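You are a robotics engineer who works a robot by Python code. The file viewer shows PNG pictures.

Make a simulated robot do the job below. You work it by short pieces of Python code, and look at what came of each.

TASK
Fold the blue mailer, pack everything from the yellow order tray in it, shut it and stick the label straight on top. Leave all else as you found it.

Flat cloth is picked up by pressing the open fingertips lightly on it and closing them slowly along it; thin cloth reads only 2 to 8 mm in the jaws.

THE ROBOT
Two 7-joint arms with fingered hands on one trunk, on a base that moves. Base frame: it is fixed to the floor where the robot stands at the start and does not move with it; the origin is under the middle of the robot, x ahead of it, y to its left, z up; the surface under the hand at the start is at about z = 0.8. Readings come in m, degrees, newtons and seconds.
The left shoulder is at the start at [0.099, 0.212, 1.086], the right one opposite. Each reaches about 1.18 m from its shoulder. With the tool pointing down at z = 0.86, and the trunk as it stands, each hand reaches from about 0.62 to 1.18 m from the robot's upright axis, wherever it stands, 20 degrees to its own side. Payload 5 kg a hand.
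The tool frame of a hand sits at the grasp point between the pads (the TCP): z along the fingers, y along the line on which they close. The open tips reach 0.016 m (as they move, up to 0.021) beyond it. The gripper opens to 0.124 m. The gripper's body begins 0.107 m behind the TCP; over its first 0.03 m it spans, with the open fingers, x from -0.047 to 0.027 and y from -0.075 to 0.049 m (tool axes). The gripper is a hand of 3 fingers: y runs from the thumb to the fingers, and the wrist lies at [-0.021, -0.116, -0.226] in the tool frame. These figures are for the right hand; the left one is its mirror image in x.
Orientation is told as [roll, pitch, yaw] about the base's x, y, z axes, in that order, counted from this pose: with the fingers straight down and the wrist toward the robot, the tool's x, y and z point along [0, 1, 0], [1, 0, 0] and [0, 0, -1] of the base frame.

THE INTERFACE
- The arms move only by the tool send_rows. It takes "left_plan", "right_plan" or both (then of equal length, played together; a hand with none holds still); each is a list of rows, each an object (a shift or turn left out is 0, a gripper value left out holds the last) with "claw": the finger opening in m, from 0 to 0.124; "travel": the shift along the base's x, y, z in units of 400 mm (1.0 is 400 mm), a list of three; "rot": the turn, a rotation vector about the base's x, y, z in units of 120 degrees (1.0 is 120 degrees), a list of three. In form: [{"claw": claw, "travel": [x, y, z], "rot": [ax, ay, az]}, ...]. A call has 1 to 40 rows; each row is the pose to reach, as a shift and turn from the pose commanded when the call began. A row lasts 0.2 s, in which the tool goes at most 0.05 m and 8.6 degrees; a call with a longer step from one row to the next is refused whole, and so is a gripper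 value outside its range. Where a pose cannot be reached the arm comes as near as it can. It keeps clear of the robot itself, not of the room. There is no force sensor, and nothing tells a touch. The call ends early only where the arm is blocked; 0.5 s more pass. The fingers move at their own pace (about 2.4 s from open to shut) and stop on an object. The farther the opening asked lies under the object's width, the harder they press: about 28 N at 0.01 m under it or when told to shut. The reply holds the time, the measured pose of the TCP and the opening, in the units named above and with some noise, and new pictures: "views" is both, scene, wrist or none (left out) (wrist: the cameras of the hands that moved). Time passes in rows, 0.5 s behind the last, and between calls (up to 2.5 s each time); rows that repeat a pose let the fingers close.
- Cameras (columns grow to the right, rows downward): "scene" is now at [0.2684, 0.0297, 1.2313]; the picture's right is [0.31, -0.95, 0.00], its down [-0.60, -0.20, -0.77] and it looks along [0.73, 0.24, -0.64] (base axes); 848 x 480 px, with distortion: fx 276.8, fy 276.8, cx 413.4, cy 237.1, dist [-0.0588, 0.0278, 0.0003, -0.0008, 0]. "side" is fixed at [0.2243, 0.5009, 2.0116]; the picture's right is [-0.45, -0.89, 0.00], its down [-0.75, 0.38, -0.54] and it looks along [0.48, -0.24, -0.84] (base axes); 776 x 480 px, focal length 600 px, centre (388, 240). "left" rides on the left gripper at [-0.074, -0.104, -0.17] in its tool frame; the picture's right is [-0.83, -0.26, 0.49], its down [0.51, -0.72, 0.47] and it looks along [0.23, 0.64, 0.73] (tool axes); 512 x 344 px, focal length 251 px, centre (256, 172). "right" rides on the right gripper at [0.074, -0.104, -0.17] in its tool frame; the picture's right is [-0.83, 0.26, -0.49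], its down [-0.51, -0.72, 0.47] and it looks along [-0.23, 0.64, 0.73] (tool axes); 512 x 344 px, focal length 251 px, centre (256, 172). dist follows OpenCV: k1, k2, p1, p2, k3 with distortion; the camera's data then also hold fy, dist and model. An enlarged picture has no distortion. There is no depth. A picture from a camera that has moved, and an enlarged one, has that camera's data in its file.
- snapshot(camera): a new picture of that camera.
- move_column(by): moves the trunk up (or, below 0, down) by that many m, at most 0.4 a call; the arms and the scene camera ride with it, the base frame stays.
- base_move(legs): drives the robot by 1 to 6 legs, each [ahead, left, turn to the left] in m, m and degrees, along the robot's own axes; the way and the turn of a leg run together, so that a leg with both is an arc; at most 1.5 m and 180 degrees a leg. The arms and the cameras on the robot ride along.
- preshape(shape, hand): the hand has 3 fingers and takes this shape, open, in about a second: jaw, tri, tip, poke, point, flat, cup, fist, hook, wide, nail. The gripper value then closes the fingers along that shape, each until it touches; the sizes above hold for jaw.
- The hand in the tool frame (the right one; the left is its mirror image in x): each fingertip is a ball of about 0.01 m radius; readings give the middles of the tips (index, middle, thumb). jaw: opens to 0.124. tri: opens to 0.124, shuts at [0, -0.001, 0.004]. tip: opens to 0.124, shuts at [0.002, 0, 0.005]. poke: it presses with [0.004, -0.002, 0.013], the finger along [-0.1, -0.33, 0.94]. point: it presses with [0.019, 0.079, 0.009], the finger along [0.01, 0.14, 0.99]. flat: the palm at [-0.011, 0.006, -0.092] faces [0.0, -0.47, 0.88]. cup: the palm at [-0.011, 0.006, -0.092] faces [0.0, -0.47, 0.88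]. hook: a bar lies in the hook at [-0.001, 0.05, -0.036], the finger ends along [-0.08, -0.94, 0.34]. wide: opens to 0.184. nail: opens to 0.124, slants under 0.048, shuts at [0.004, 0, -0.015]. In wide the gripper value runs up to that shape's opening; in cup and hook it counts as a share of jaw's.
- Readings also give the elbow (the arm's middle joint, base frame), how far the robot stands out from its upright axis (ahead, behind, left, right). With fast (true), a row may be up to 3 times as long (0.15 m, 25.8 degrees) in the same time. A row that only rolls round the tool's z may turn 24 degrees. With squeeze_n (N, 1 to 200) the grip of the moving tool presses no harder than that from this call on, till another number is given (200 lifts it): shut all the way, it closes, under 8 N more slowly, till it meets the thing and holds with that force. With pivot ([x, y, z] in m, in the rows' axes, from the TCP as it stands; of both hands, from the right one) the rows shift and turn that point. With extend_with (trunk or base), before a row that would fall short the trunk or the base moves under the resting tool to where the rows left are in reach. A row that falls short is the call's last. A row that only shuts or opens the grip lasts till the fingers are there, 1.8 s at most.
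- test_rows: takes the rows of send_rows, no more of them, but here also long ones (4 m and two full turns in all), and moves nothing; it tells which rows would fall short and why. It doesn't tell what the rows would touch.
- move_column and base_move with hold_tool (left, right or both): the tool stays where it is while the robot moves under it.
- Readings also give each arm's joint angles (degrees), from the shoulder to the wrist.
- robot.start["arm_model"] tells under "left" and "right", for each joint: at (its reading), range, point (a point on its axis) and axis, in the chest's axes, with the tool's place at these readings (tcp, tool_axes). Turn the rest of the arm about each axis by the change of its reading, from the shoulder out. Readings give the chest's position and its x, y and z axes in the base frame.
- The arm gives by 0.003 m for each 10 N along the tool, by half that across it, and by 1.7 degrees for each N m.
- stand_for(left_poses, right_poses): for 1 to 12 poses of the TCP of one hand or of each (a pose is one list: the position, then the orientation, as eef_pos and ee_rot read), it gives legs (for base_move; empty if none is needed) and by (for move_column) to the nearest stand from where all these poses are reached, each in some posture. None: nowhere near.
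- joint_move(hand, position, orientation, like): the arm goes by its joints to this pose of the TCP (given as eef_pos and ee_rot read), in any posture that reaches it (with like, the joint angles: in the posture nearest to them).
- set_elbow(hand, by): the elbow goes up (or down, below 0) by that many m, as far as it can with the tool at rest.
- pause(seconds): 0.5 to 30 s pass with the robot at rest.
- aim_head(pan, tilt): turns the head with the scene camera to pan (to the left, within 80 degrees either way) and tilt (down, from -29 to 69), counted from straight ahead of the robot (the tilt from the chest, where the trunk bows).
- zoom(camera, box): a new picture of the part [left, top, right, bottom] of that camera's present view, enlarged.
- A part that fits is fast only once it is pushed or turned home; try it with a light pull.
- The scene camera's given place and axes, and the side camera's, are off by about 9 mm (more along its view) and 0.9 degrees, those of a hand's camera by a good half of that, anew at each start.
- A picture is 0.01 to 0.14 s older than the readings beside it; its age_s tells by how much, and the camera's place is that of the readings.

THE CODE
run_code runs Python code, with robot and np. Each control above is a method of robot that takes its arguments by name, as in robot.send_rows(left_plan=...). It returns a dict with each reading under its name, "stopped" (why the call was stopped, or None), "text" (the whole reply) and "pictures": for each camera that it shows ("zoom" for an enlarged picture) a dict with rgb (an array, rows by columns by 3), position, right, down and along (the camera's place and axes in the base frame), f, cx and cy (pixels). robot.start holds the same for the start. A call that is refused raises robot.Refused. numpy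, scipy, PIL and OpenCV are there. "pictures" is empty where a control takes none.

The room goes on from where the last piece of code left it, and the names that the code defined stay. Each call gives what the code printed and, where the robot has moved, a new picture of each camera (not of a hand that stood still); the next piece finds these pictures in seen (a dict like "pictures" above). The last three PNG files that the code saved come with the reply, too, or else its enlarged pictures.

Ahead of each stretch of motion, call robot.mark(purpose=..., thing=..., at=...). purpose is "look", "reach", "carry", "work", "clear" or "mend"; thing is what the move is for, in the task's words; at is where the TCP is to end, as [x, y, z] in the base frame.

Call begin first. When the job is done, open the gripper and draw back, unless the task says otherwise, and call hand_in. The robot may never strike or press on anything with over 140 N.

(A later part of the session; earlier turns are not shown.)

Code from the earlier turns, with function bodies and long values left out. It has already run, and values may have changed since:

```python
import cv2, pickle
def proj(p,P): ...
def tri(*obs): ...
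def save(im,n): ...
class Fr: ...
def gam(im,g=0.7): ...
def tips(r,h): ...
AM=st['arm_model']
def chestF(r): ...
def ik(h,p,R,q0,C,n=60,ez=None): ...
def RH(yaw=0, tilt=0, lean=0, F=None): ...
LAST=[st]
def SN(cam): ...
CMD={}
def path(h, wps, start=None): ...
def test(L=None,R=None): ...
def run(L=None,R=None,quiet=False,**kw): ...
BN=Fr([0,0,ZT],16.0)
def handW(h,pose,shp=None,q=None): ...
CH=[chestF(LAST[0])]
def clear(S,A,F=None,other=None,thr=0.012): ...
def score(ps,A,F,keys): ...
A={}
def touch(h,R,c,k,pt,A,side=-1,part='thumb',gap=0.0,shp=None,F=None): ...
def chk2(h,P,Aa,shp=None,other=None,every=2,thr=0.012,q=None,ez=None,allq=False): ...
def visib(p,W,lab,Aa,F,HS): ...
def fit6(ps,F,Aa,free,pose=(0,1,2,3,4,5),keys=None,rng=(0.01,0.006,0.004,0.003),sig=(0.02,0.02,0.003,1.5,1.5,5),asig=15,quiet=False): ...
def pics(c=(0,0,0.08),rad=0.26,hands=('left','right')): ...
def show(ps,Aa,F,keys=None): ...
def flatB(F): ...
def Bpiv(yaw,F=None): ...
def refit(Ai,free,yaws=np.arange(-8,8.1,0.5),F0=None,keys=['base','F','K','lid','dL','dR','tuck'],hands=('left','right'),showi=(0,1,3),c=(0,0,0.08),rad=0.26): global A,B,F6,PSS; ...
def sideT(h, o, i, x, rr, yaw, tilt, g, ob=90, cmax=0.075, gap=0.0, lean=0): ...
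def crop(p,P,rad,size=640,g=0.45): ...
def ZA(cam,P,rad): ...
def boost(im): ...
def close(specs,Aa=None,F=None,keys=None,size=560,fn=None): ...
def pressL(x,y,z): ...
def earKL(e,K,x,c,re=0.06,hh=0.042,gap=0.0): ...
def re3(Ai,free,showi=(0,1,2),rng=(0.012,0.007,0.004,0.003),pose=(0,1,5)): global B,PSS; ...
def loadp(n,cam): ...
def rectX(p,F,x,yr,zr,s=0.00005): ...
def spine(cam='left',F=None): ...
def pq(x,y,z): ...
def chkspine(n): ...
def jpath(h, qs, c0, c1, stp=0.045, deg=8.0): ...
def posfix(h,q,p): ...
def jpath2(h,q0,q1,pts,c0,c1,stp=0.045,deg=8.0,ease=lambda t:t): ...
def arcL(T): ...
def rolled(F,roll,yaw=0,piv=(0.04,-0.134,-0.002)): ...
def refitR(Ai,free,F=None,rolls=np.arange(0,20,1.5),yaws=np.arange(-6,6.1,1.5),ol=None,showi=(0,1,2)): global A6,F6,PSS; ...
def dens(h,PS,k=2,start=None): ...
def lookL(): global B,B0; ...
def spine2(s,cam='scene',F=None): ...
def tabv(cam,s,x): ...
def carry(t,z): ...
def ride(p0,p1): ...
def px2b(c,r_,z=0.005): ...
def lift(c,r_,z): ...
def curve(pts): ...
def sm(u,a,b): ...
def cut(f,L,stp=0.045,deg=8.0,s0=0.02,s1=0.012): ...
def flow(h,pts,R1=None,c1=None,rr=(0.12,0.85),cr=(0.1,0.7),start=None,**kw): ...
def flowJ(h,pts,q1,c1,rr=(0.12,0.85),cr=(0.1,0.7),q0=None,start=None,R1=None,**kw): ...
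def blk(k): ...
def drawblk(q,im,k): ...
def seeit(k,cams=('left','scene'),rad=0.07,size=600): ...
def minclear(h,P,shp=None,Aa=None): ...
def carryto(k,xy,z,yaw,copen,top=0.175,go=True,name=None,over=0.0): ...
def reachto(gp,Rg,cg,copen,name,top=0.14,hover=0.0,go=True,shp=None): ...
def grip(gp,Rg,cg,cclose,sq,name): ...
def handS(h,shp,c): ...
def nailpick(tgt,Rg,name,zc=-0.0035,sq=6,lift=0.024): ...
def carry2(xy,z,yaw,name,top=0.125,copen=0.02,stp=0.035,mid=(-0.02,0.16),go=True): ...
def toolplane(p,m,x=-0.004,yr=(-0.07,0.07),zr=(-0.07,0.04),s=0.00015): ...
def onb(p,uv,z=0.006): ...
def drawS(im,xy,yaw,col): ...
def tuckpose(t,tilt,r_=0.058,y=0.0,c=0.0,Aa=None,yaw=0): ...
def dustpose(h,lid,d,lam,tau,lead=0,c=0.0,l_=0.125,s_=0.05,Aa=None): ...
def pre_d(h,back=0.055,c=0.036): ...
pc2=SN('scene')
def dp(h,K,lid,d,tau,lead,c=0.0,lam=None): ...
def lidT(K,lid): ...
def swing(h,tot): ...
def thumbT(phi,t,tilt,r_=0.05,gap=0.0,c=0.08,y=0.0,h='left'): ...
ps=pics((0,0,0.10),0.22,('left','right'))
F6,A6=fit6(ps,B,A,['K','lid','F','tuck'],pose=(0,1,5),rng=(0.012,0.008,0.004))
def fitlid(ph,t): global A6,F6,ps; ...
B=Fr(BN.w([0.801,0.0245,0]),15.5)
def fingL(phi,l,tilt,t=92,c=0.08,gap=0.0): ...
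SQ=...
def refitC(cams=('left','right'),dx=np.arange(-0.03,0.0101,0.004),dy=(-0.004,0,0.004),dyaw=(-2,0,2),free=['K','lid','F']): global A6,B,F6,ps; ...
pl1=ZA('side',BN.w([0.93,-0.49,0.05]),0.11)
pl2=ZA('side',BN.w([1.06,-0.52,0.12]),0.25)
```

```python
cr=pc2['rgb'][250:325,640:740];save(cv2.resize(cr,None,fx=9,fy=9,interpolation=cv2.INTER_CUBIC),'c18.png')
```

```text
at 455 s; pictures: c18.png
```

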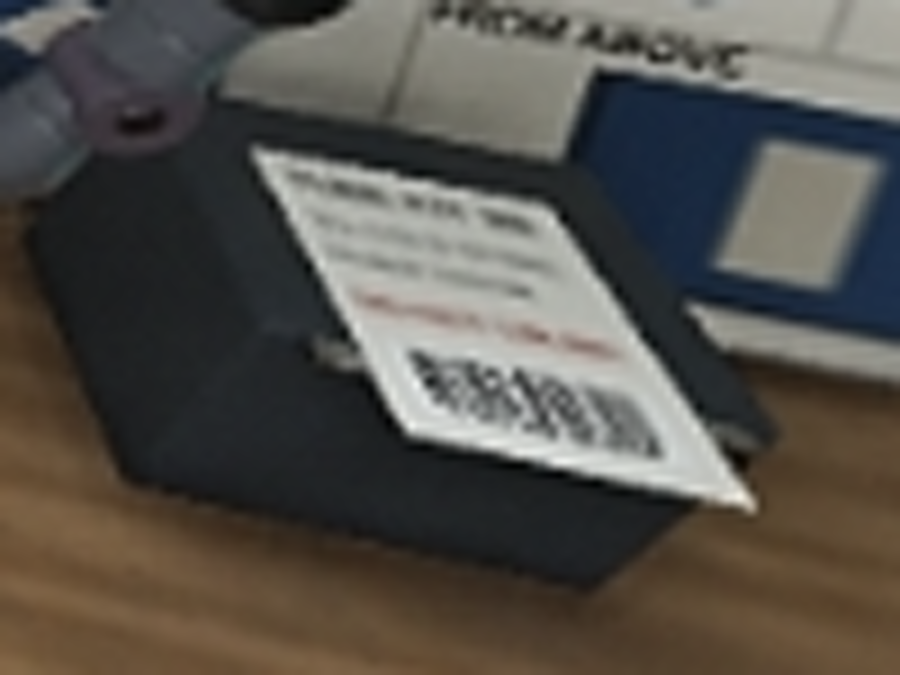

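```python
f9=lambda u,v:(640+u/9,250+v/9)
LC=[]
for a,b in(((301,232),(250,147)),((413,149),(545,200)),((605,289),(757,514)),((489,377),(405,437))):
    X,e=tri((pl1,a),(pc2,f9(*b)));LC.append(BN.l(X));print(np.round(BN.l(X),4),np.round(e,4))
LC=np.array(LC);print('w',np.linalg.norm(LC[0]-LC[1]),np.linalg.norm(LC[2]-LC[3]),'l',np.linalg.norm(LC[0]-LC[3]),np.linalg.norm(LC[1]-LC[2]))
d=(LC[0]+LC[1]-LC[2]-LC[3]);print('yaw',np.degrees(np.arctan2(d[1],d[0])),'pitch',np.degrees(np.arcsin(d[2]/np.linalg.norm(d))))
X,e=tri((pl1,(573,225)),(pc2,f9(775,425)));print('disp front right top',np.round(BN.l(X),4),e)
print('front bottom',np.round(onb(pc2,f9(130,485),-0.002),3),np.round(onb(pc2,f9(595,590),-0.002),3))
```

```text
[ 0.9503 -0.4459  0.0724] [0.0003 0.0003]
[ 0.9486 -0.5185  0.0757] [0.0002 0.0002]
[ 0.8377 -0.5248  0.069 ] [0.0004 0.0004]
[ 0.84   -0.4502  0.0665] [0. 0.]
w 0.07269524053468736 0.07465763250871064 l 0.11055127957744722 0.11123342313385076
yaw 2.719304965333057 pitch 3.2778199874442167
disp front right top [ 0.8702 -0.5397  0.0734] [0.00018791800446092756, 0.00018791800446079921]
front bottom [ 0.87  -0.427 -0.002] [ 0.871 -0.543 -0.002]
at 455 s; pictures: none, as the robot has not moved
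```

```python
CH[0]=chestF(LAST[0])
LF=Fr(BN.w([0.8388,-0.4875,0.069]),16+2.7)
def labg(tilt,depth=0.014,c=0.036,back=0.0,dz=0.0):
    R=RH(0,tilt,0,LF);return [LF.w([depth-back,0.002,dz])-R@np.array([0,0,0.004]),R,c]
g=labg(62);qr0=np.array(LAST[0]['right_joint angles'])
for seed in([60,50,-60,100,40,60,0],[60,50,-60,100,-40,-50,100],[80,50,-80,100,-100,-50,150]):
    q,er,pts=ik('right',g[0],g[1],seed,CH[0],n=100);print(np.round(q),er,np.round(BN.l(pts[3]),2),clear(handW('right',g,'jaw',q=q),A,thr=0.04))
    Rq_=RH(0,70,0,B);pp=[B.w([-0.045,0,0.105]),Rq_,0]
    q2=chk2('right',path('right',[(g[0]+[0,0,0.08],None,0,0.04),(pp[0]+[0,0,0.05],Rq_,0,0.04),(pp[0],Rq_,0,0.04)],start=g),A,'jaw',q=q,every=4,allq=True,thr=0.02)
```

```text
[ 45.  61. -40.  87.  90.  30. -26.] 3.8128297165455757e-16 [ 0.19 -0.6   0.22] wrist-bench:27 thumb-bench:33 cam-bench:37
0 [ 45  63 -37  91  96  27 -32] el1.04  
4 [ 44  62 -37 105 117  34 -59] el1.02  
8 [ 45  52 -43 114 122  45 -77] el0.96  
12 [ 46  37 -48 117 118  52 -91] el0.88  
16 [ 43  24 -51 113 107  54 -95] el0.83  
17 [ 42  23 -51 110 104  53 -91] el0.82  thumb2-F:5 thumb-lid:7 thumb-tuck:10 thumb2-tuck:10 thumb2-lid:10 thumb-F:12
[ 48.  63. -43.  87. -88. -31. 154.] 3.5421760066006137e-16 [ 0.19 -0.61  0.23] wrist-bench:27 thumb-bench:33 cam-bench:37
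0 [ 46  64 -38  91 -83 -28 148] el1.04  
4 [ 37  55 -24 105 -62 -27 114] el0.98  
8 [ 37  44 -29 114 -58 -36  95] el0.91  
12 [ 38  30 -37 117 -63 -44  83] el0.84  
16 [ 38  19 -45 113 -75 -48  83] el0.81  
17 [ 38  20 -46 110 -79 -48  87] el0.81  thumb2-F:5 thumb-lid:7 thumb-tuck:10 thumb2-tuck:10 thumb2-lid:10 thumb-F:12
[ 57.  66. -59.  87. -83. -37. 154.] 4.0376773557629895e-16 [ 0.21 -0.62  0.27] wrist-bench:27 thumb-bench:33 cam-bench:37
0 [ 56  68 -53  91 -79 -34 150] el1.08  
4 [ 45  62 -38 105 -63 -34 122] el1.03  
8 [ 43  50 -39 114 -58 -42 101] el0.95  
12 [ 43  35 -44 117 -63 -50  87] el0.87  
16 [ 42  23 -50 113 -73 -53  85] el0.83  
17 [ 42  23 -51 110 -76 -53  89] el0.82  thumb2-F:5 thumb-lid:7 thumb-tuck:10 thumb2-tuck:10 thumb2-lid:10 thumb-F:12
at 455 s; pictures: none, as the robot has not moved
```

```python
ps=SN('side'); pc=SN('scene')
from PIL import Image
Image.fromarray(ps['rgb']).resize((1552,960)).save('s_side.png')
Image.fromarray(pc['rgb']).resize((1696,960)).save('s_scene.png')
```

```text
at 455 s; pictures: s_side.png, s_scene.png
```

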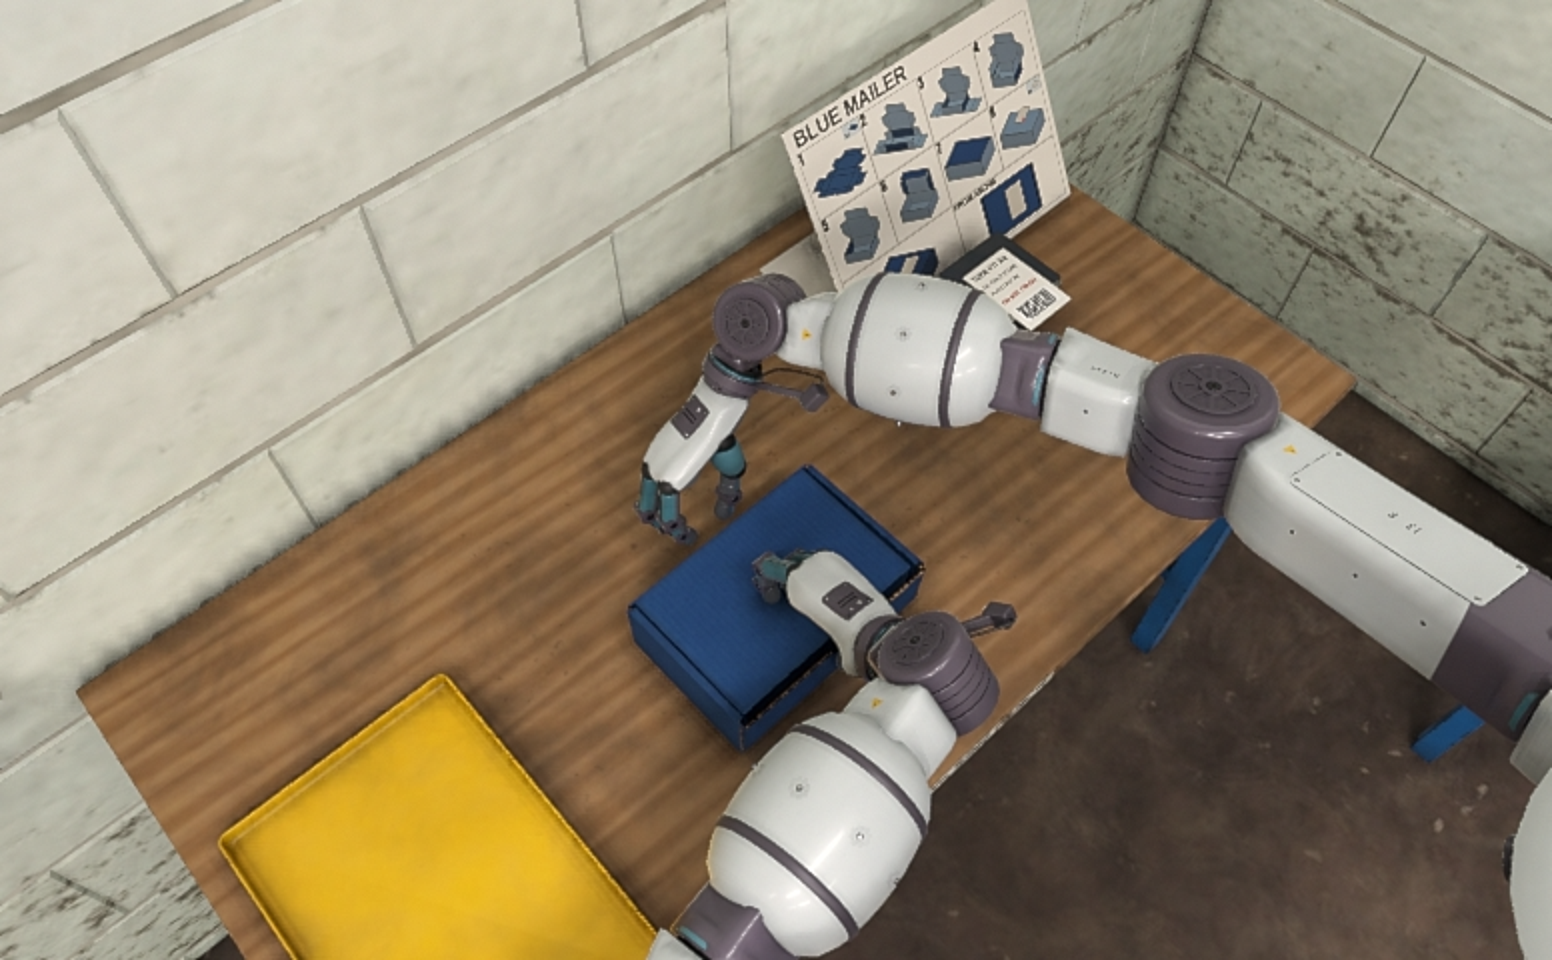

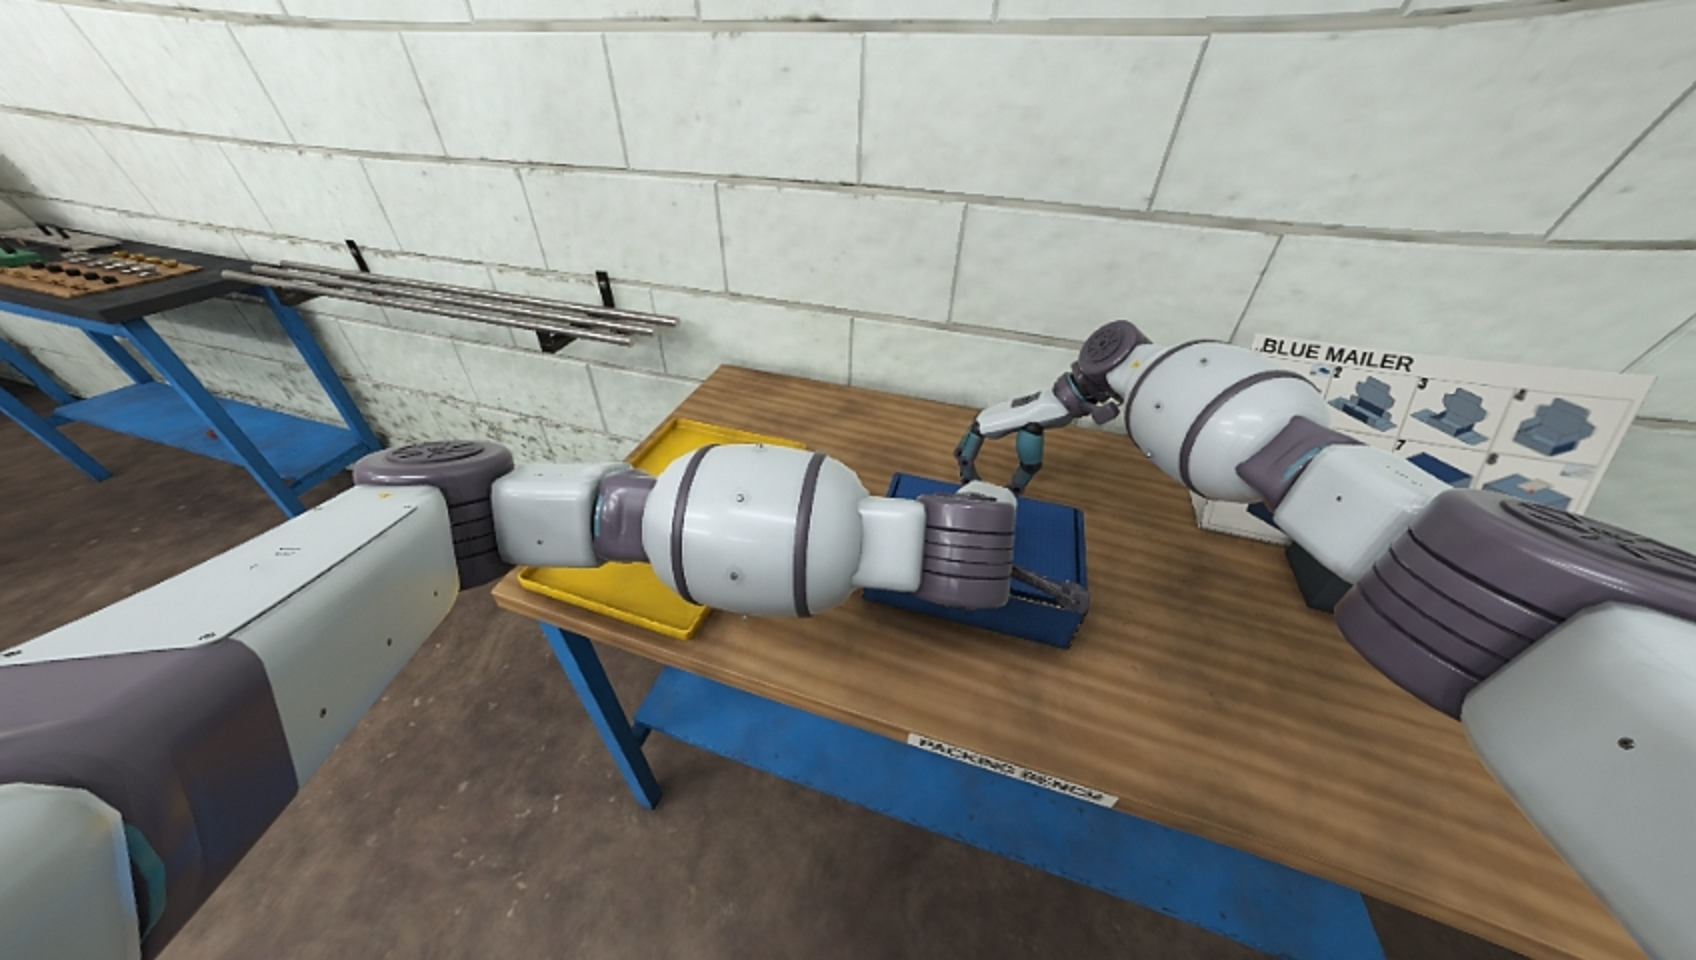

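```python
a=ZA('side',B.w([-0.02,0,0.06]),0.17); b=SN('left'); c=SN('right')
im=np.hstack([cv2.resize(gam(a['rgb'],0.6),(int(688*a['rgb'].shape[1]/a['rgb'].shape[0]),688)),np.vstack([gam(b['rgb'],0.6),gam(c['rgb'],0.6)])])
Image.fromarray(im).save('s1.png')
```

```text
at 455 s; pictures: s1.png
```

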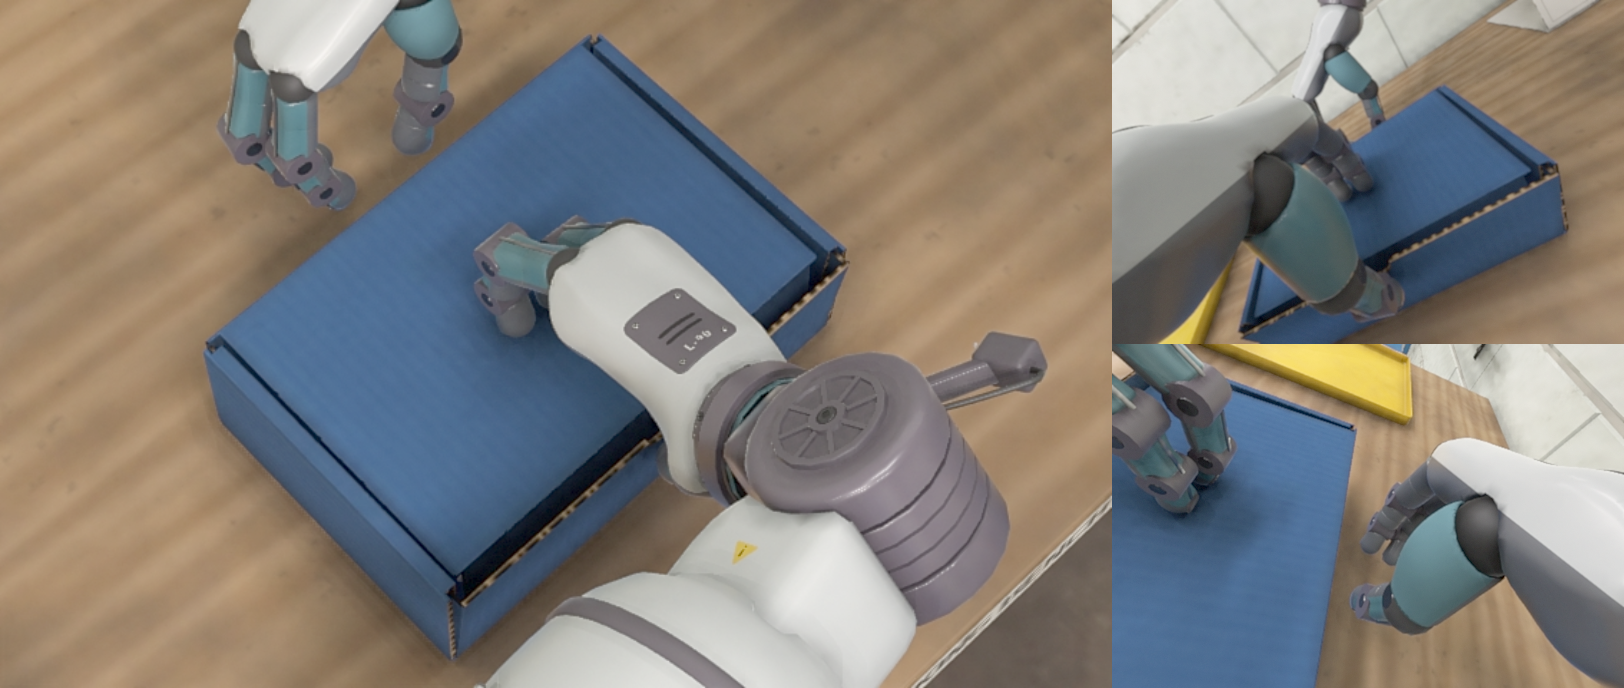

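```python
CH[0]=chestF(LAST[0])
RW=RH(-65,5,0,B)
PL=flow('left',[B.w([-0.082,0,0.125]),B.w([-0.06,0.08,0.165]),B.w([0.03,0.21,0.16])],RW,0.03,rr=(0.2,0.95),cr=(0.2,0.9))
print(len(PL));qL=chk2('left',PL,A,allq=True)
g=labg(62,back=0.075,dz=0.012)
print(BN.l(g[0]))
for q1 in ([45,61,-40,87,90,30,-26],[48,63,-43,87,-88,-31,154]):
    q1,er,_=ik('right',g[0],g[1],q1,CH[0]);print(np.round(q1),er)
    PR,Q=flowJ('right',[B.w([0.112,-0.006,0.13]),B.w([0.08,-0.10,0.19]),BN.w([0.74,-0.30,0.20]),BN.w([0.72,-0.47,0.15]),g[0]],q1,0.036,rr=(0.1,0.88),R1=g[1])
    print(len(PR));chk2('right',PR,A,allq=True,every=3)
    print('tilt seq',[ (np.round(p[1][:,2],2).tolist()) for p in PR[::4]])
print(AM['right']['rg'])
```

```text
11
0 [ 92  36 -83 120  19 -85  82] el1.09  
2 [ 96  46 -81 123  29 -73  70] el1.14  
4 [ 99  52 -80 118  45 -56  48] el1.16  
6 [101  55 -81 110  69 -46  16] el1.18  
8 [101  54 -78  98  94 -50 -21] el1.18  
10 [ 98  52 -72  89 102 -57 -36] el1.16  
[ 0.7742 -0.4885  0.0829]
[ 34.  69. -35.  98.  96.  36. -29.] 4.452075660951163e-16
25
0 [104  15 -83  43 -65  70 123] el1.15  
3 [103  28 -77  58 -53  68 116] el1.16  
6 [ 92  38 -65  65 -37  65  99] el1.10  
9 [ 76  44 -51  72 -20  61  81] el1.03  
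12 [ 56  46 -35  81  -4  54  63] el0.97  
15 [ 35  44 -15  94   9  40  47] el0.91  
18 [ 20  39   3 108  14  17  35] el0.88  
21 [ 15  39  11 111  11  -3  30] el0.88  
24 [21 39  6 98 10  5 30] el0.88  
tilt seq [[-0.17, -0.02, -0.98], [-0.19, 0.37, -0.91], [-0.1, 0.79, -0.6], [0.2, 0.96, -0.2], [0.62, 0.78, -0.08], [0.83, 0.4, -0.39], [0.84, 0.28, -0.47]]
[ 33.  69. -34.  98. -84. -35. 151.] 2.770810153992659e-16
19
0 [104  15 -83  43 -65  70 123] el1.15  
3 [105  35 -81  71 -60  56 127] el1.17  
6 [ 98  54 -78  92 -52  31 122] el1.16  
9 [ 77  69 -64 107 -34   8 104] el1.14  
12 [ 25  64 -10 115 -31  -4  88] el1.03  
15 [ 14  43   9 111 -39  -5  82] el0.90  
18 [ 22  35  10  98 -42   7  78] el0.86  
tilt seq [[-0.17, -0.02, -0.98], [0.0, 0.33, -0.95], [0.3, 0.57, -0.76], [0.66, 0.48, -0.58], [0.84, 0.28, -0.47]]
[[ -66.  170.]
 [ -23.  147.]
 [-147.  147.]
 [   2.  144.]
 [-164.  164.]
 [-115.  115.]
 [-172.  172.]]
at 455 s; pictures: none, as the robot has not moved
```

```python
print(test(None,PR))
robot.mark(purpose='clear',thing='lid of the blue mailer',at=PL[-1][0].tolist())
r=run(PL[:3],PR[:3])
close([('side',(-0.02,0,0.06),0.17),('left',(-0.06,-0.04,0.07),0.13),('right',(0.0,0.0,0.07),0.15)])
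```

```text
19 every row is in reach
right fingertips at the last pose, as now bent (base frame): [[0.89, -0.243, 0.904], [0.898, -0.265, 0.905], [0.869, -0.258, 0.861]]
None
t 457.0
  left box [-63.7  56.2 150.4] err [ 1.1 -0.4 -0.8] 0.4deg w 0.0714 q [ 96.  46. -80. 123.  29. -74.  70.] el [0.24 0.64 1.13]
     tips [[-21.8, 38.2, 155.2], [-16.3, 62.6, 154.9], [-108.3, 65.2, 136.1]] tool [[-9.2, 44.7, 5.0], [15.8, 45.0, 5.7], [-0.4, -47.5, 4.0]]
  right box [100.8 -40.9 152. ] err [0.8 1.3 0.1] 0.3deg w 0.03 q [104.  28. -79.  63. -65.  64. 129.] el [ 0.6  -0.23  1.17]
     tips [[98.1, -14.3, 151.5], [120.9, -19.3, 148.7], [94.8, -65.5, 144.8]] tool [[7.8, 25.2, 4.3], [-15.7, 24.8, 4.6], [0.3, -26.0, 4.2]]
v116.png
at 457 s; pictures: scene, right, left, side, v116.png
```

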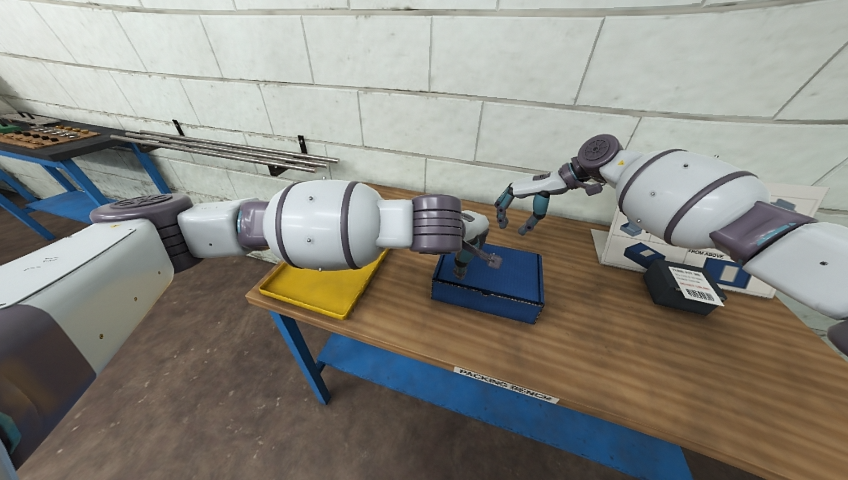

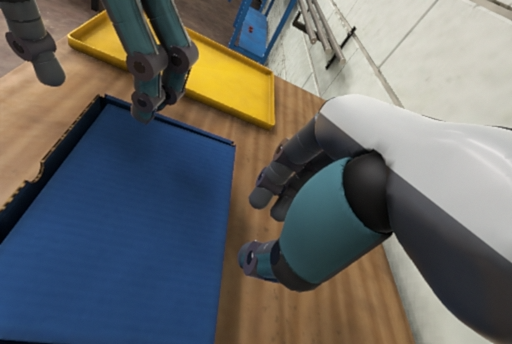

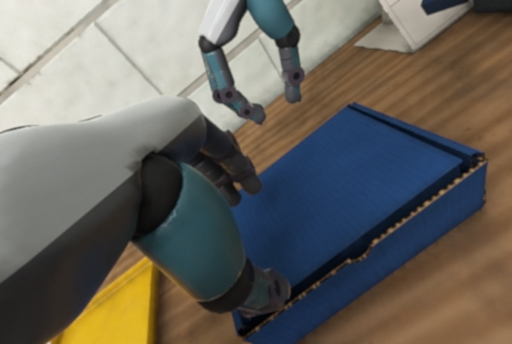

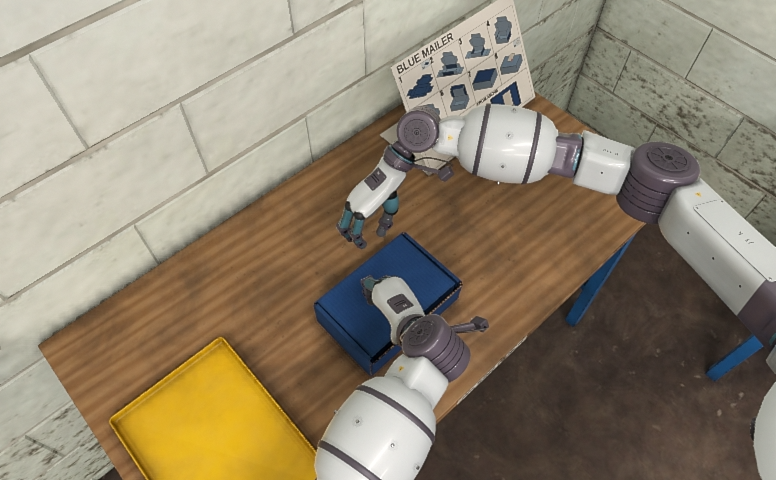

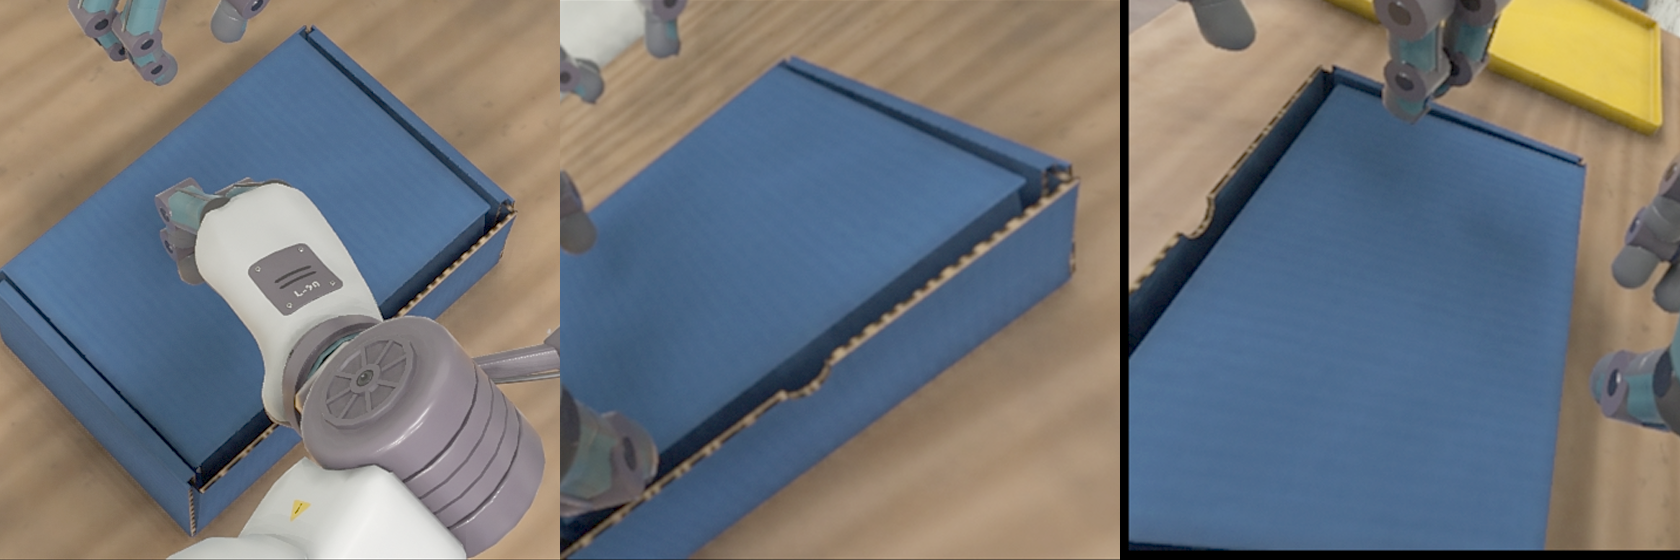

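```python
print(BN.l(B.o),B.yaw,A)
refitC(('left','right'),dx=(-0.004,0,0.004),dy=(-0.003,0,0.003),dyaw=(-1,0,1))
print(BN.l(B.o),B.yaw,A)
```

```text
[0.7795 0.0258 0.    ] 17.098325579087245 {'F': np.float64(87.36660125198495), 'eFL': 90, 'eFR': 90, 'K': np.float64(84.55283807630055), 'lid': np.float64(97.20858496344616), 'dR': 89, 'dL': 89, 'eKR': 90, 'eKL': 90, 'oR': np.float64(89.71534171700227), 'iR': 180, 'oL': np.float64(88.69362574721646), 'iL': 180, 'tuck': 84}
(np.float64(974.9432718927957), 0, 0, 0)
n [507, 576, 432, 264] bench [0.779  0.0258 0.    ] yaw 17.0 pitch 0.0 roll 0.0 K=84.4(0.2) lid=97.6(0.3) F=87.3(0.2)
v117.png
phi -1.921916984276649
[0.779  0.0258 0.    ] 17.039111850286524 {'F': np.float64(87.25288891425187), 'eFL': 90, 'eFR': 90, 'K': np.float64(84.36679618075742), 'lid': np.float64(97.55512080351923), 'dR': 89, 'dL': 89, 'eKR': 90, 'eKL': 90, 'oR': np.float64(89.71534171700227), 'iR': 180, 'oL': np.float64(88.69362574721646), 'iL': 180, 'tuck': 84}
at 457 s; pictures: none, as the robot has not moved
```

View /workdir/runs/start0/v117.png

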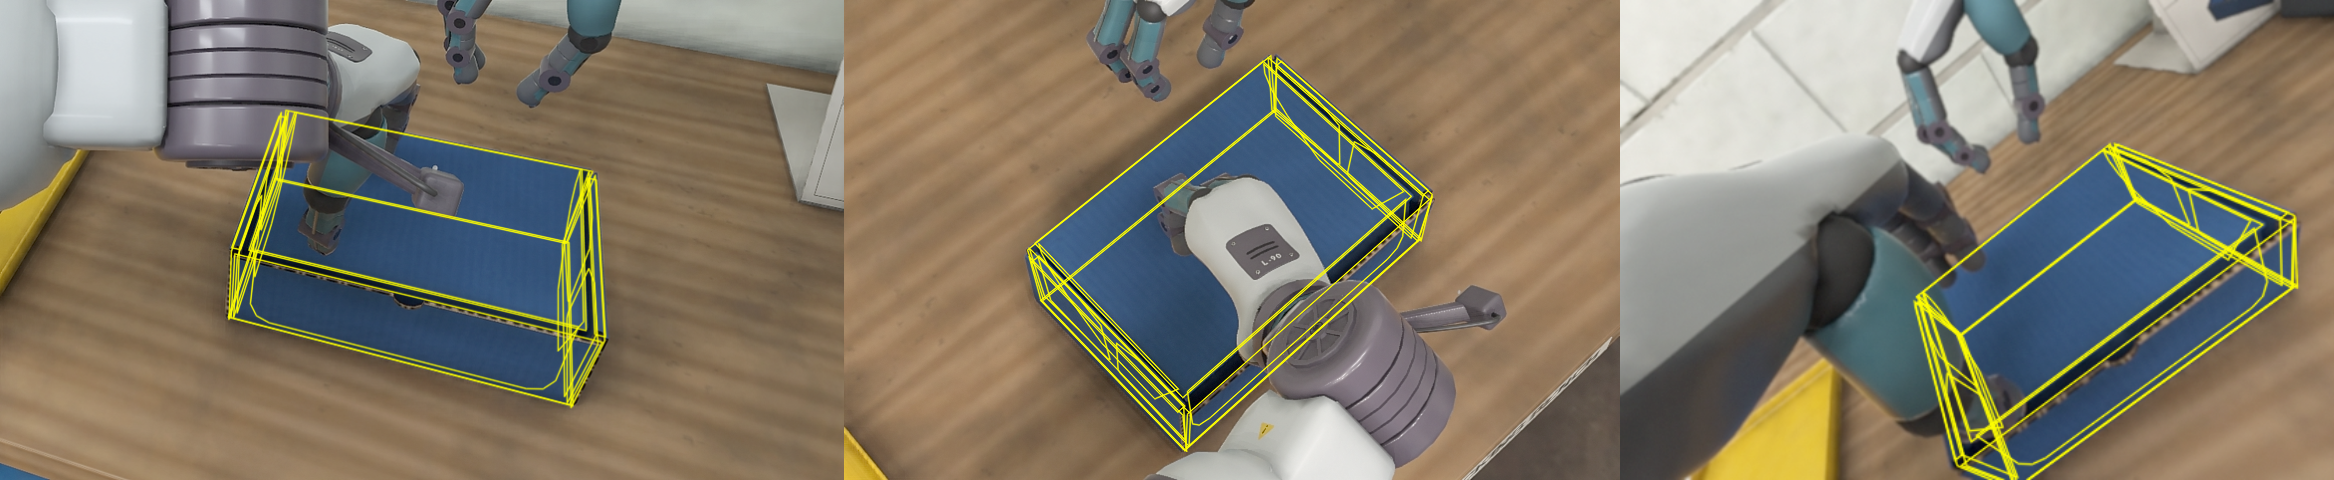

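```python
robot.mark(purpose='reach',thing='label',at=PR[-1][0].tolist())
PL2=PL[3:]+[PL[-1]]*(len(PR)-len(PL))
r=run(PL2,PR[3:])
```

```text
t 462.0
  left box [ 30.1 209.8 160.4] err [-0.2 -0.3  0.4] 0.1deg w 0.0294 q [104.  53. -81.  89. 106. -53. -37.] el [0.21 0.68 1.19]
     tips [[33.2, 182.5, 157.9], [54.4, 193.3, 157.9], [19.2, 233.2, 153.6]] tool [[-8.8, 25.7, 4.8], [15.0, 24.9, 4.7], [0.1, -26.3, 4.5]]
  right box [ -16.1 -512.1   82.5] err [-2.   2.1 -0.4] 0.1deg w 0.0345 q [ 22.  31.  14.  98. -63.  10.  96.] el [ 0.21 -0.41  0.84]
     tips [[1.1, -503.1, 105.3], [2.2, -527.6, 104.5], [-25.4, -513.2, 56.2]] tool [[8.5, 28.3, 4.7], [-16.1, 27.8, 5.4], [-0.9, -27.6, 4.1]]
at 462 s; pictures: scene, right, left, side
```

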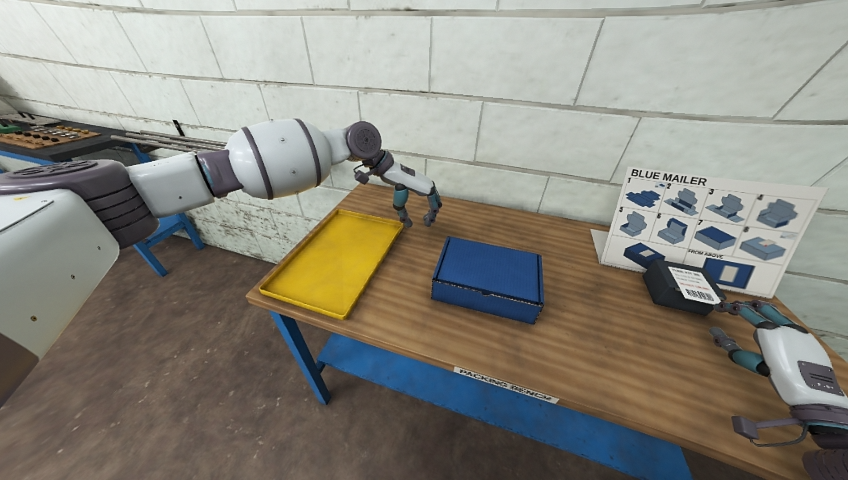

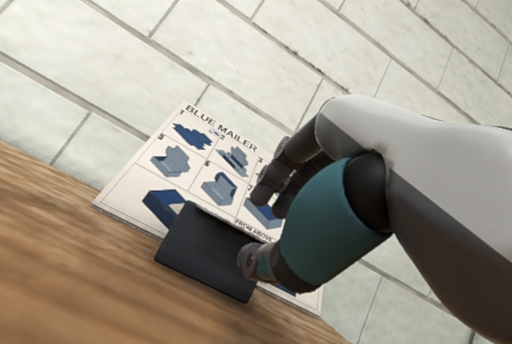

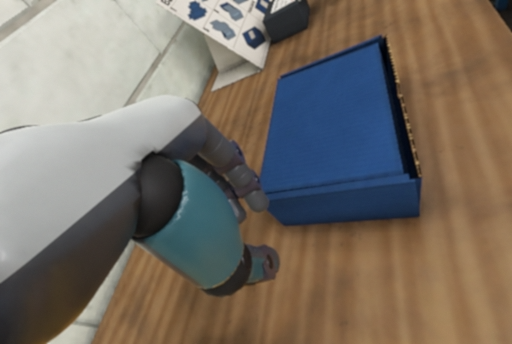

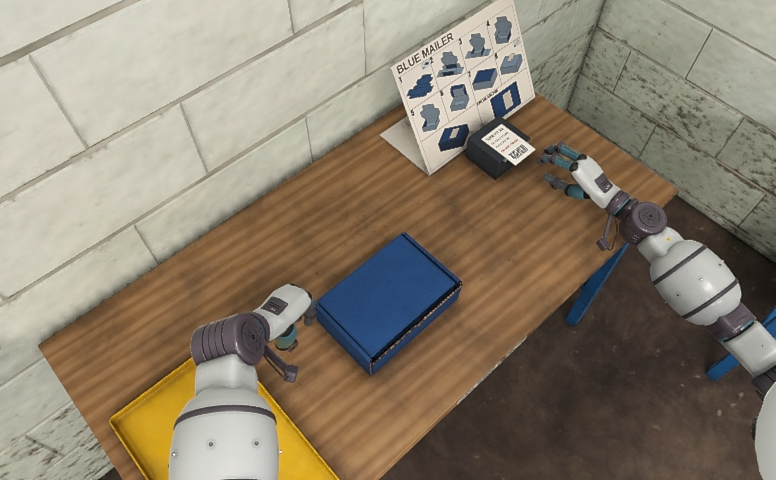

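```python
Pc=LF.w([0.05,0,0])
LP={c:ZA(c,Pc,0.085) for c in ('scene','side','right')}
LQ={c:crop(LP[c],Pc,0.085,700) for c in LP}
cor=np.array([[0,0.037,0],[0,-0.037,0],[0.111,-0.037,0],[0.111,0.037,0]])
ims=[]
for c,q in LQ.items():
    im=gam(q['rgb'],0.6).copy()
    for uv in proj(q,LF.w(cor)): cv2.circle(im,tuple(np.round(uv).astype(int)),4,(255,0,0),1)
    ims.append(im);print(c,np.round(proj(q,LF.w(cor))).tolist())
save(np.hstack(ims),'lab1.png')
```

```text
scene [[269.0, 475.0], [654.0, 550.0], [402.0, 204.0], [65.0, 145.0]]
side [[417.0, 547.0], [608.0, 380.0], [252.0, 138.0], [59.0, 296.0]]
right [[244.0, 295.0], [547.0, 458.0], [414.0, 383.0], [192.0, 263.0]]
at 462 s; pictures: none, as the robot has not moved
```

View /workdir/runs/start0/lab1.png

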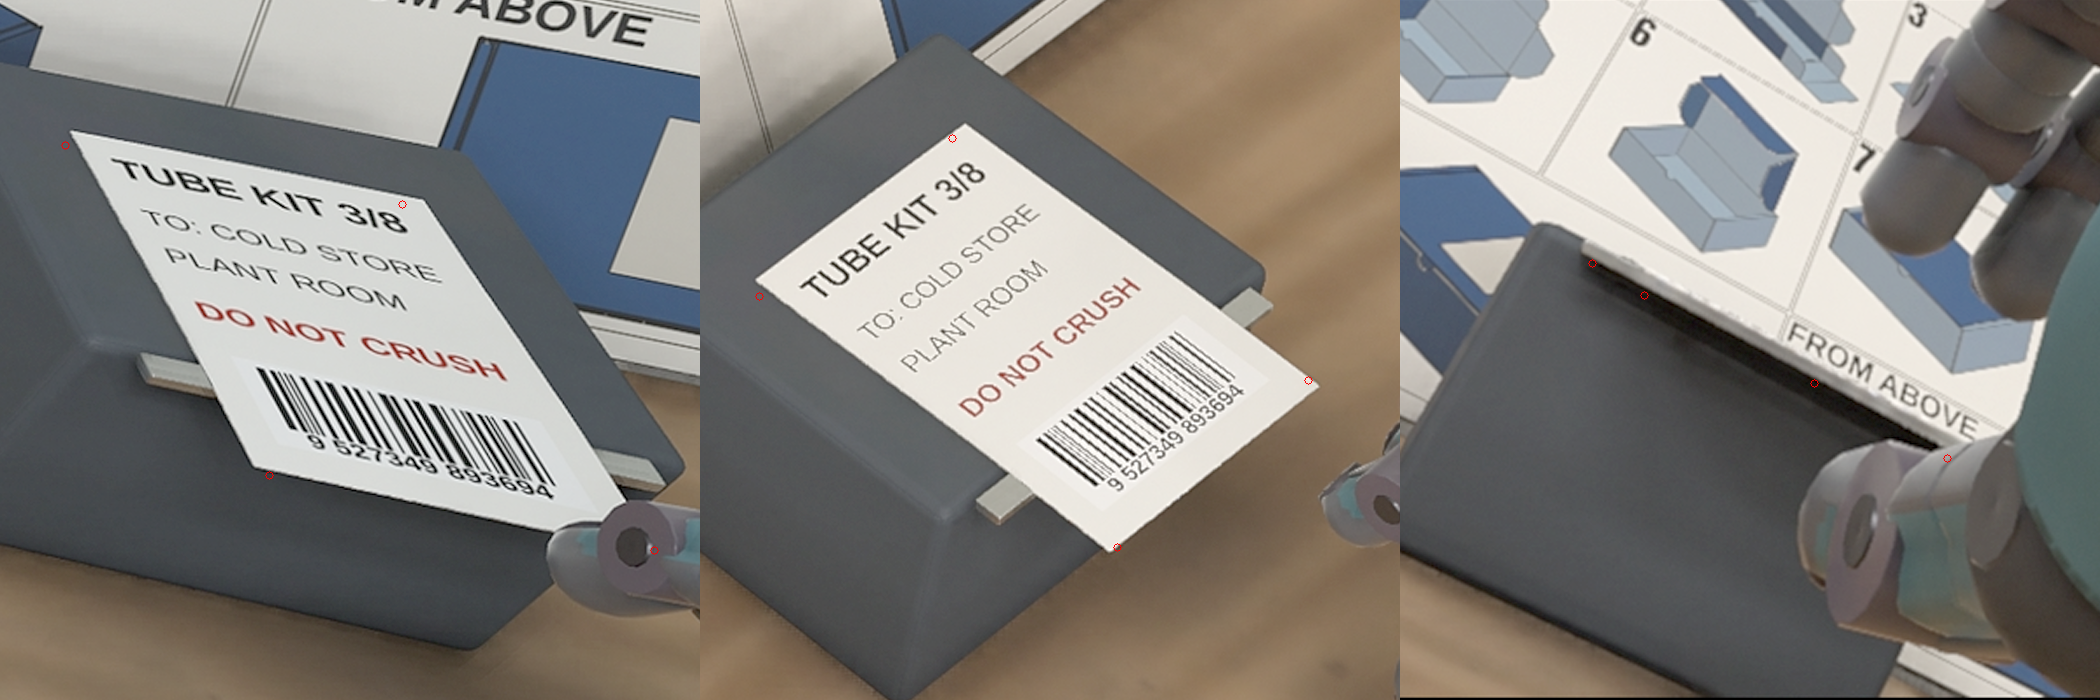

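```python
sc,sd,rt=LQ['scene'],LQ['side'],LQ['right']
for n,a,b in (('FL',(254,467),(412,552)),('BR',(425,198),(266,124)),('BL',(70,130),(56,279))):
    X,e=tri((sc,a),(sd,b));print(n,np.round(LF.l(X)*1000,1),np.round(np.array(e)*1000,1))
for z in (0.069,0.072,0.075):
    print(z,[np.round(LF.l(BN.w(onb(sd,uv,z)))*1000,1).tolist() for uv in ((412,552),(619,385),(266,124),(56,279))])
    print(z,[np.round(LF.l(BN.w(onb(sc,uv,z)))*1000,1).tolist() for uv in ((254,467),(425,198),(70,130))])
P2=LF.w([0.01,0.015,0.003]);q=crop(ZA('right',P2,0.05),P2,0.05,1100);im=gam(q['rgb'],0.7).copy()
for z,col in ((0,(255,0,0)),(0.005,(0,255,0)),(0.01,(0,0,255))):
    for uv in proj(q,LF.w(np.array([[0,y,z] for y in np.linspace(-0.037,0.037,7)]))): cv2.circle(im,tuple(np.round(uv).astype(int)),3,col,1)
save(im,'lab2.png');RQ=q;print(LF.l(q['position']))
```

```text
FL [-1.2 41.6  2.9] [0.4 0.4]
BR [109.2 -38.8   4.7] [0.2 0.2]
BL [113.4  36.5   3.6] [0.4 0.4]
0.069 [[-0.1, 38.9, 0.0], [-2.9, -37.6, 0.0], [111.4, -43.0, 0.0], [115.1, 33.3, 0.0]]
0.069 [[1.8, 39.3, 0.0], [115.3, -43.9, 0.0], [118.0, 33.4, 0.0]]
0.072 [[-1.3, 41.2, 3.0], [-4.0, -35.0, 3.0], [110.0, -40.5, 3.0], [113.7, 35.6, 3.0]]
0.072 [[-1.5, 42.3, 3.0], [111.3, -40.4, 3.0], [114.0, 36.4, 3.0]]
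0.075 [[-2.4, 43.5, 6.0], [-5.2, -32.5, 6.0], [108.5, -38.0, 6.0], [112.2, 38.0, 6.0]]
0.075 [[-4.8, 45.3, 6.0], [107.4, -37.0, 6.0], [110.0, 39.4, 6.0]]
[-0.2651  0.0784  0.0026]
at 462 s; pictures: lab2.png
```

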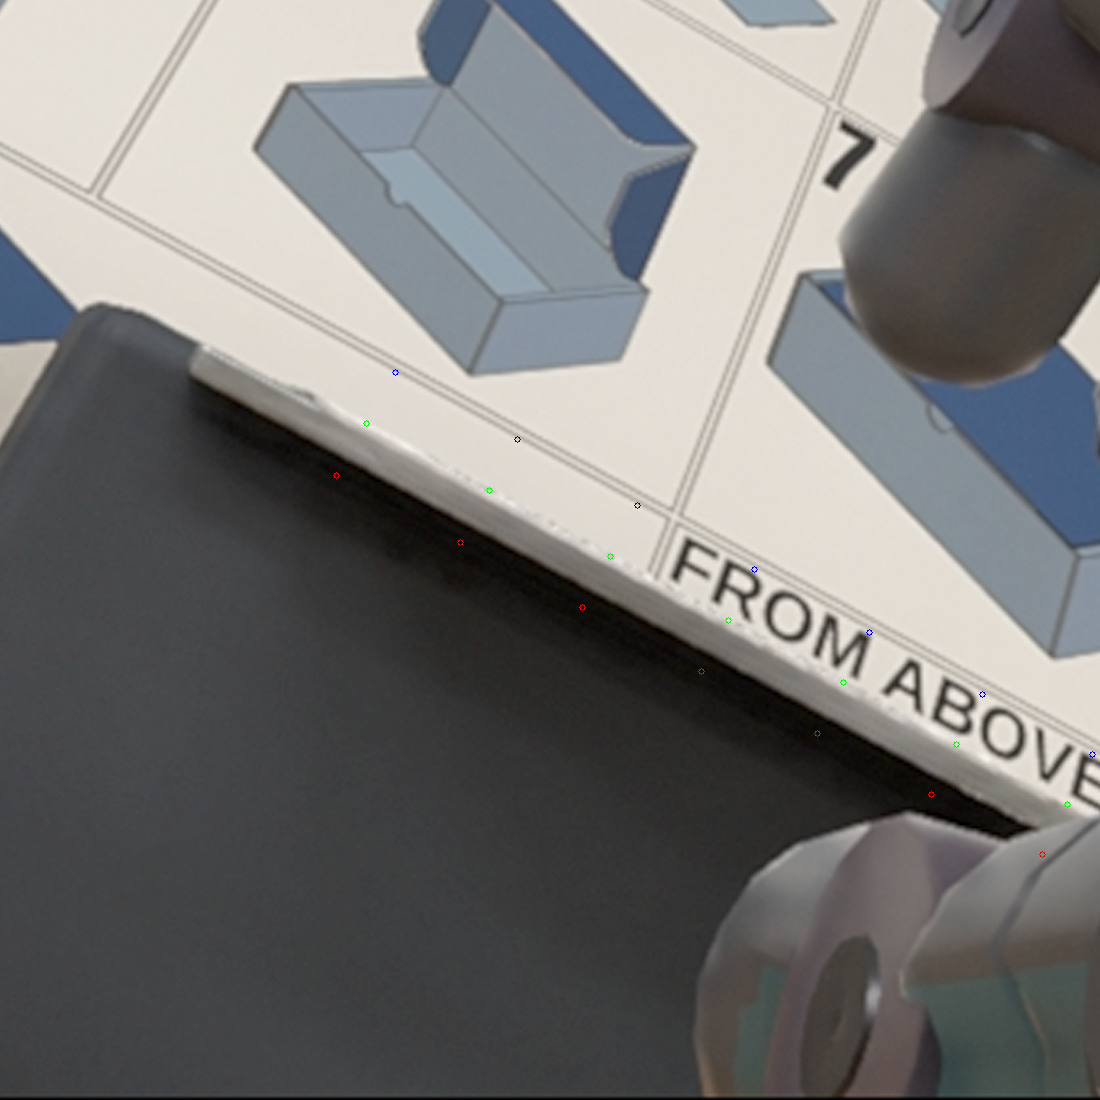

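View /workdir/runs/start0/lab2.png

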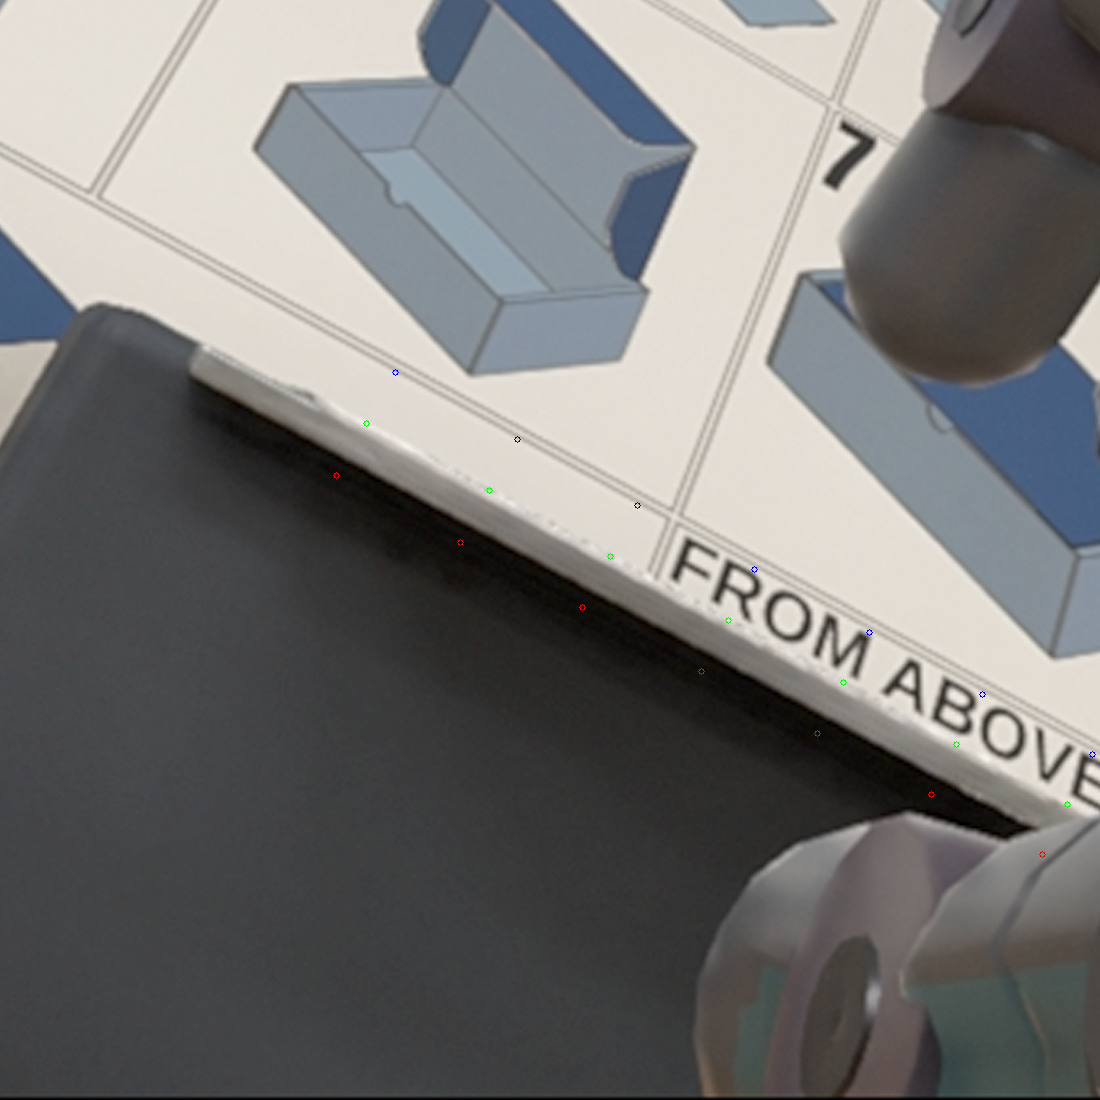

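```python
LF=Fr(LF.w([-0.0026,0.0033,0.004]),LF.yaw-2.4);print(BN.l(LF.o),LF.yaw)
def labg(tilt,depth=0.015,c=0.036,back=0.0,dz=0.0):
    R=RH(0,tilt,0,LF);return [LF.w([depth-back,0.0,dz])-R@np.array([0,0,0.004]),R,c]
CH[0]=chestF(LAST[0])
g=labg(62,c=0.022)
P=flow('right',[labg(62,back=0.035,dz=0.001)[0],g[0]],g[1],0.022,rr=(0,0.6),cr=(0,0.9),stp=0.02)
print(len(P),[np.round(LF.l(p[0])*1000).tolist() for p in P]);chk2('right',P,A,thr=0.035,allq=True)
test(None,P)
robot.mark(purpose='reach',thing='label',at=g[0].tolist())
r=run(None,P,quiet=True)
print(np.round(LF.l(tips(r,'right'))*1000,1),r['right_gripper_width'],r['right_joint angles'])
Pc=LF.w([0.02,0,0]);close([(c,B.l(Pc),0.06) for c in ('scene','side','right')])
```

```text
[ 0.836  -0.4843  0.073 ] 16.3
4 [[-43.0, -2.0, 7.0], [-24.0, -1.0, 4.0], [-4.0, -0.0, 3.0], [11.0, 0.0, 2.0]]
0 [ 25  30  12  95 -63   9  95] el0.84  
2 [ 30  29   9  91 -62   8  92] el0.84  wrist-bench:31 fore-bench:33
3 [ 32  29   8  89 -61   8  90] el0.84  fore-bench:27 wrist-bench:31
4 every row is in reach
right fingertips at the last pose, as now bent (base frame): [[0.961, -0.218, 0.899], [0.968, -0.241, 0.899], [0.937, -0.234, 0.85]]
[[ 21.9   9.1  15.7]
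 [ 23.8 -14.2  17.2]
 [  3.7   1.2 -16.4]] 0.0223 [32.3, 28.7, 8.8, 88.8, -63.6, 8.4, 92.6]
v118.png
at 463 s; pictures: scene, right, side, v118.png
```

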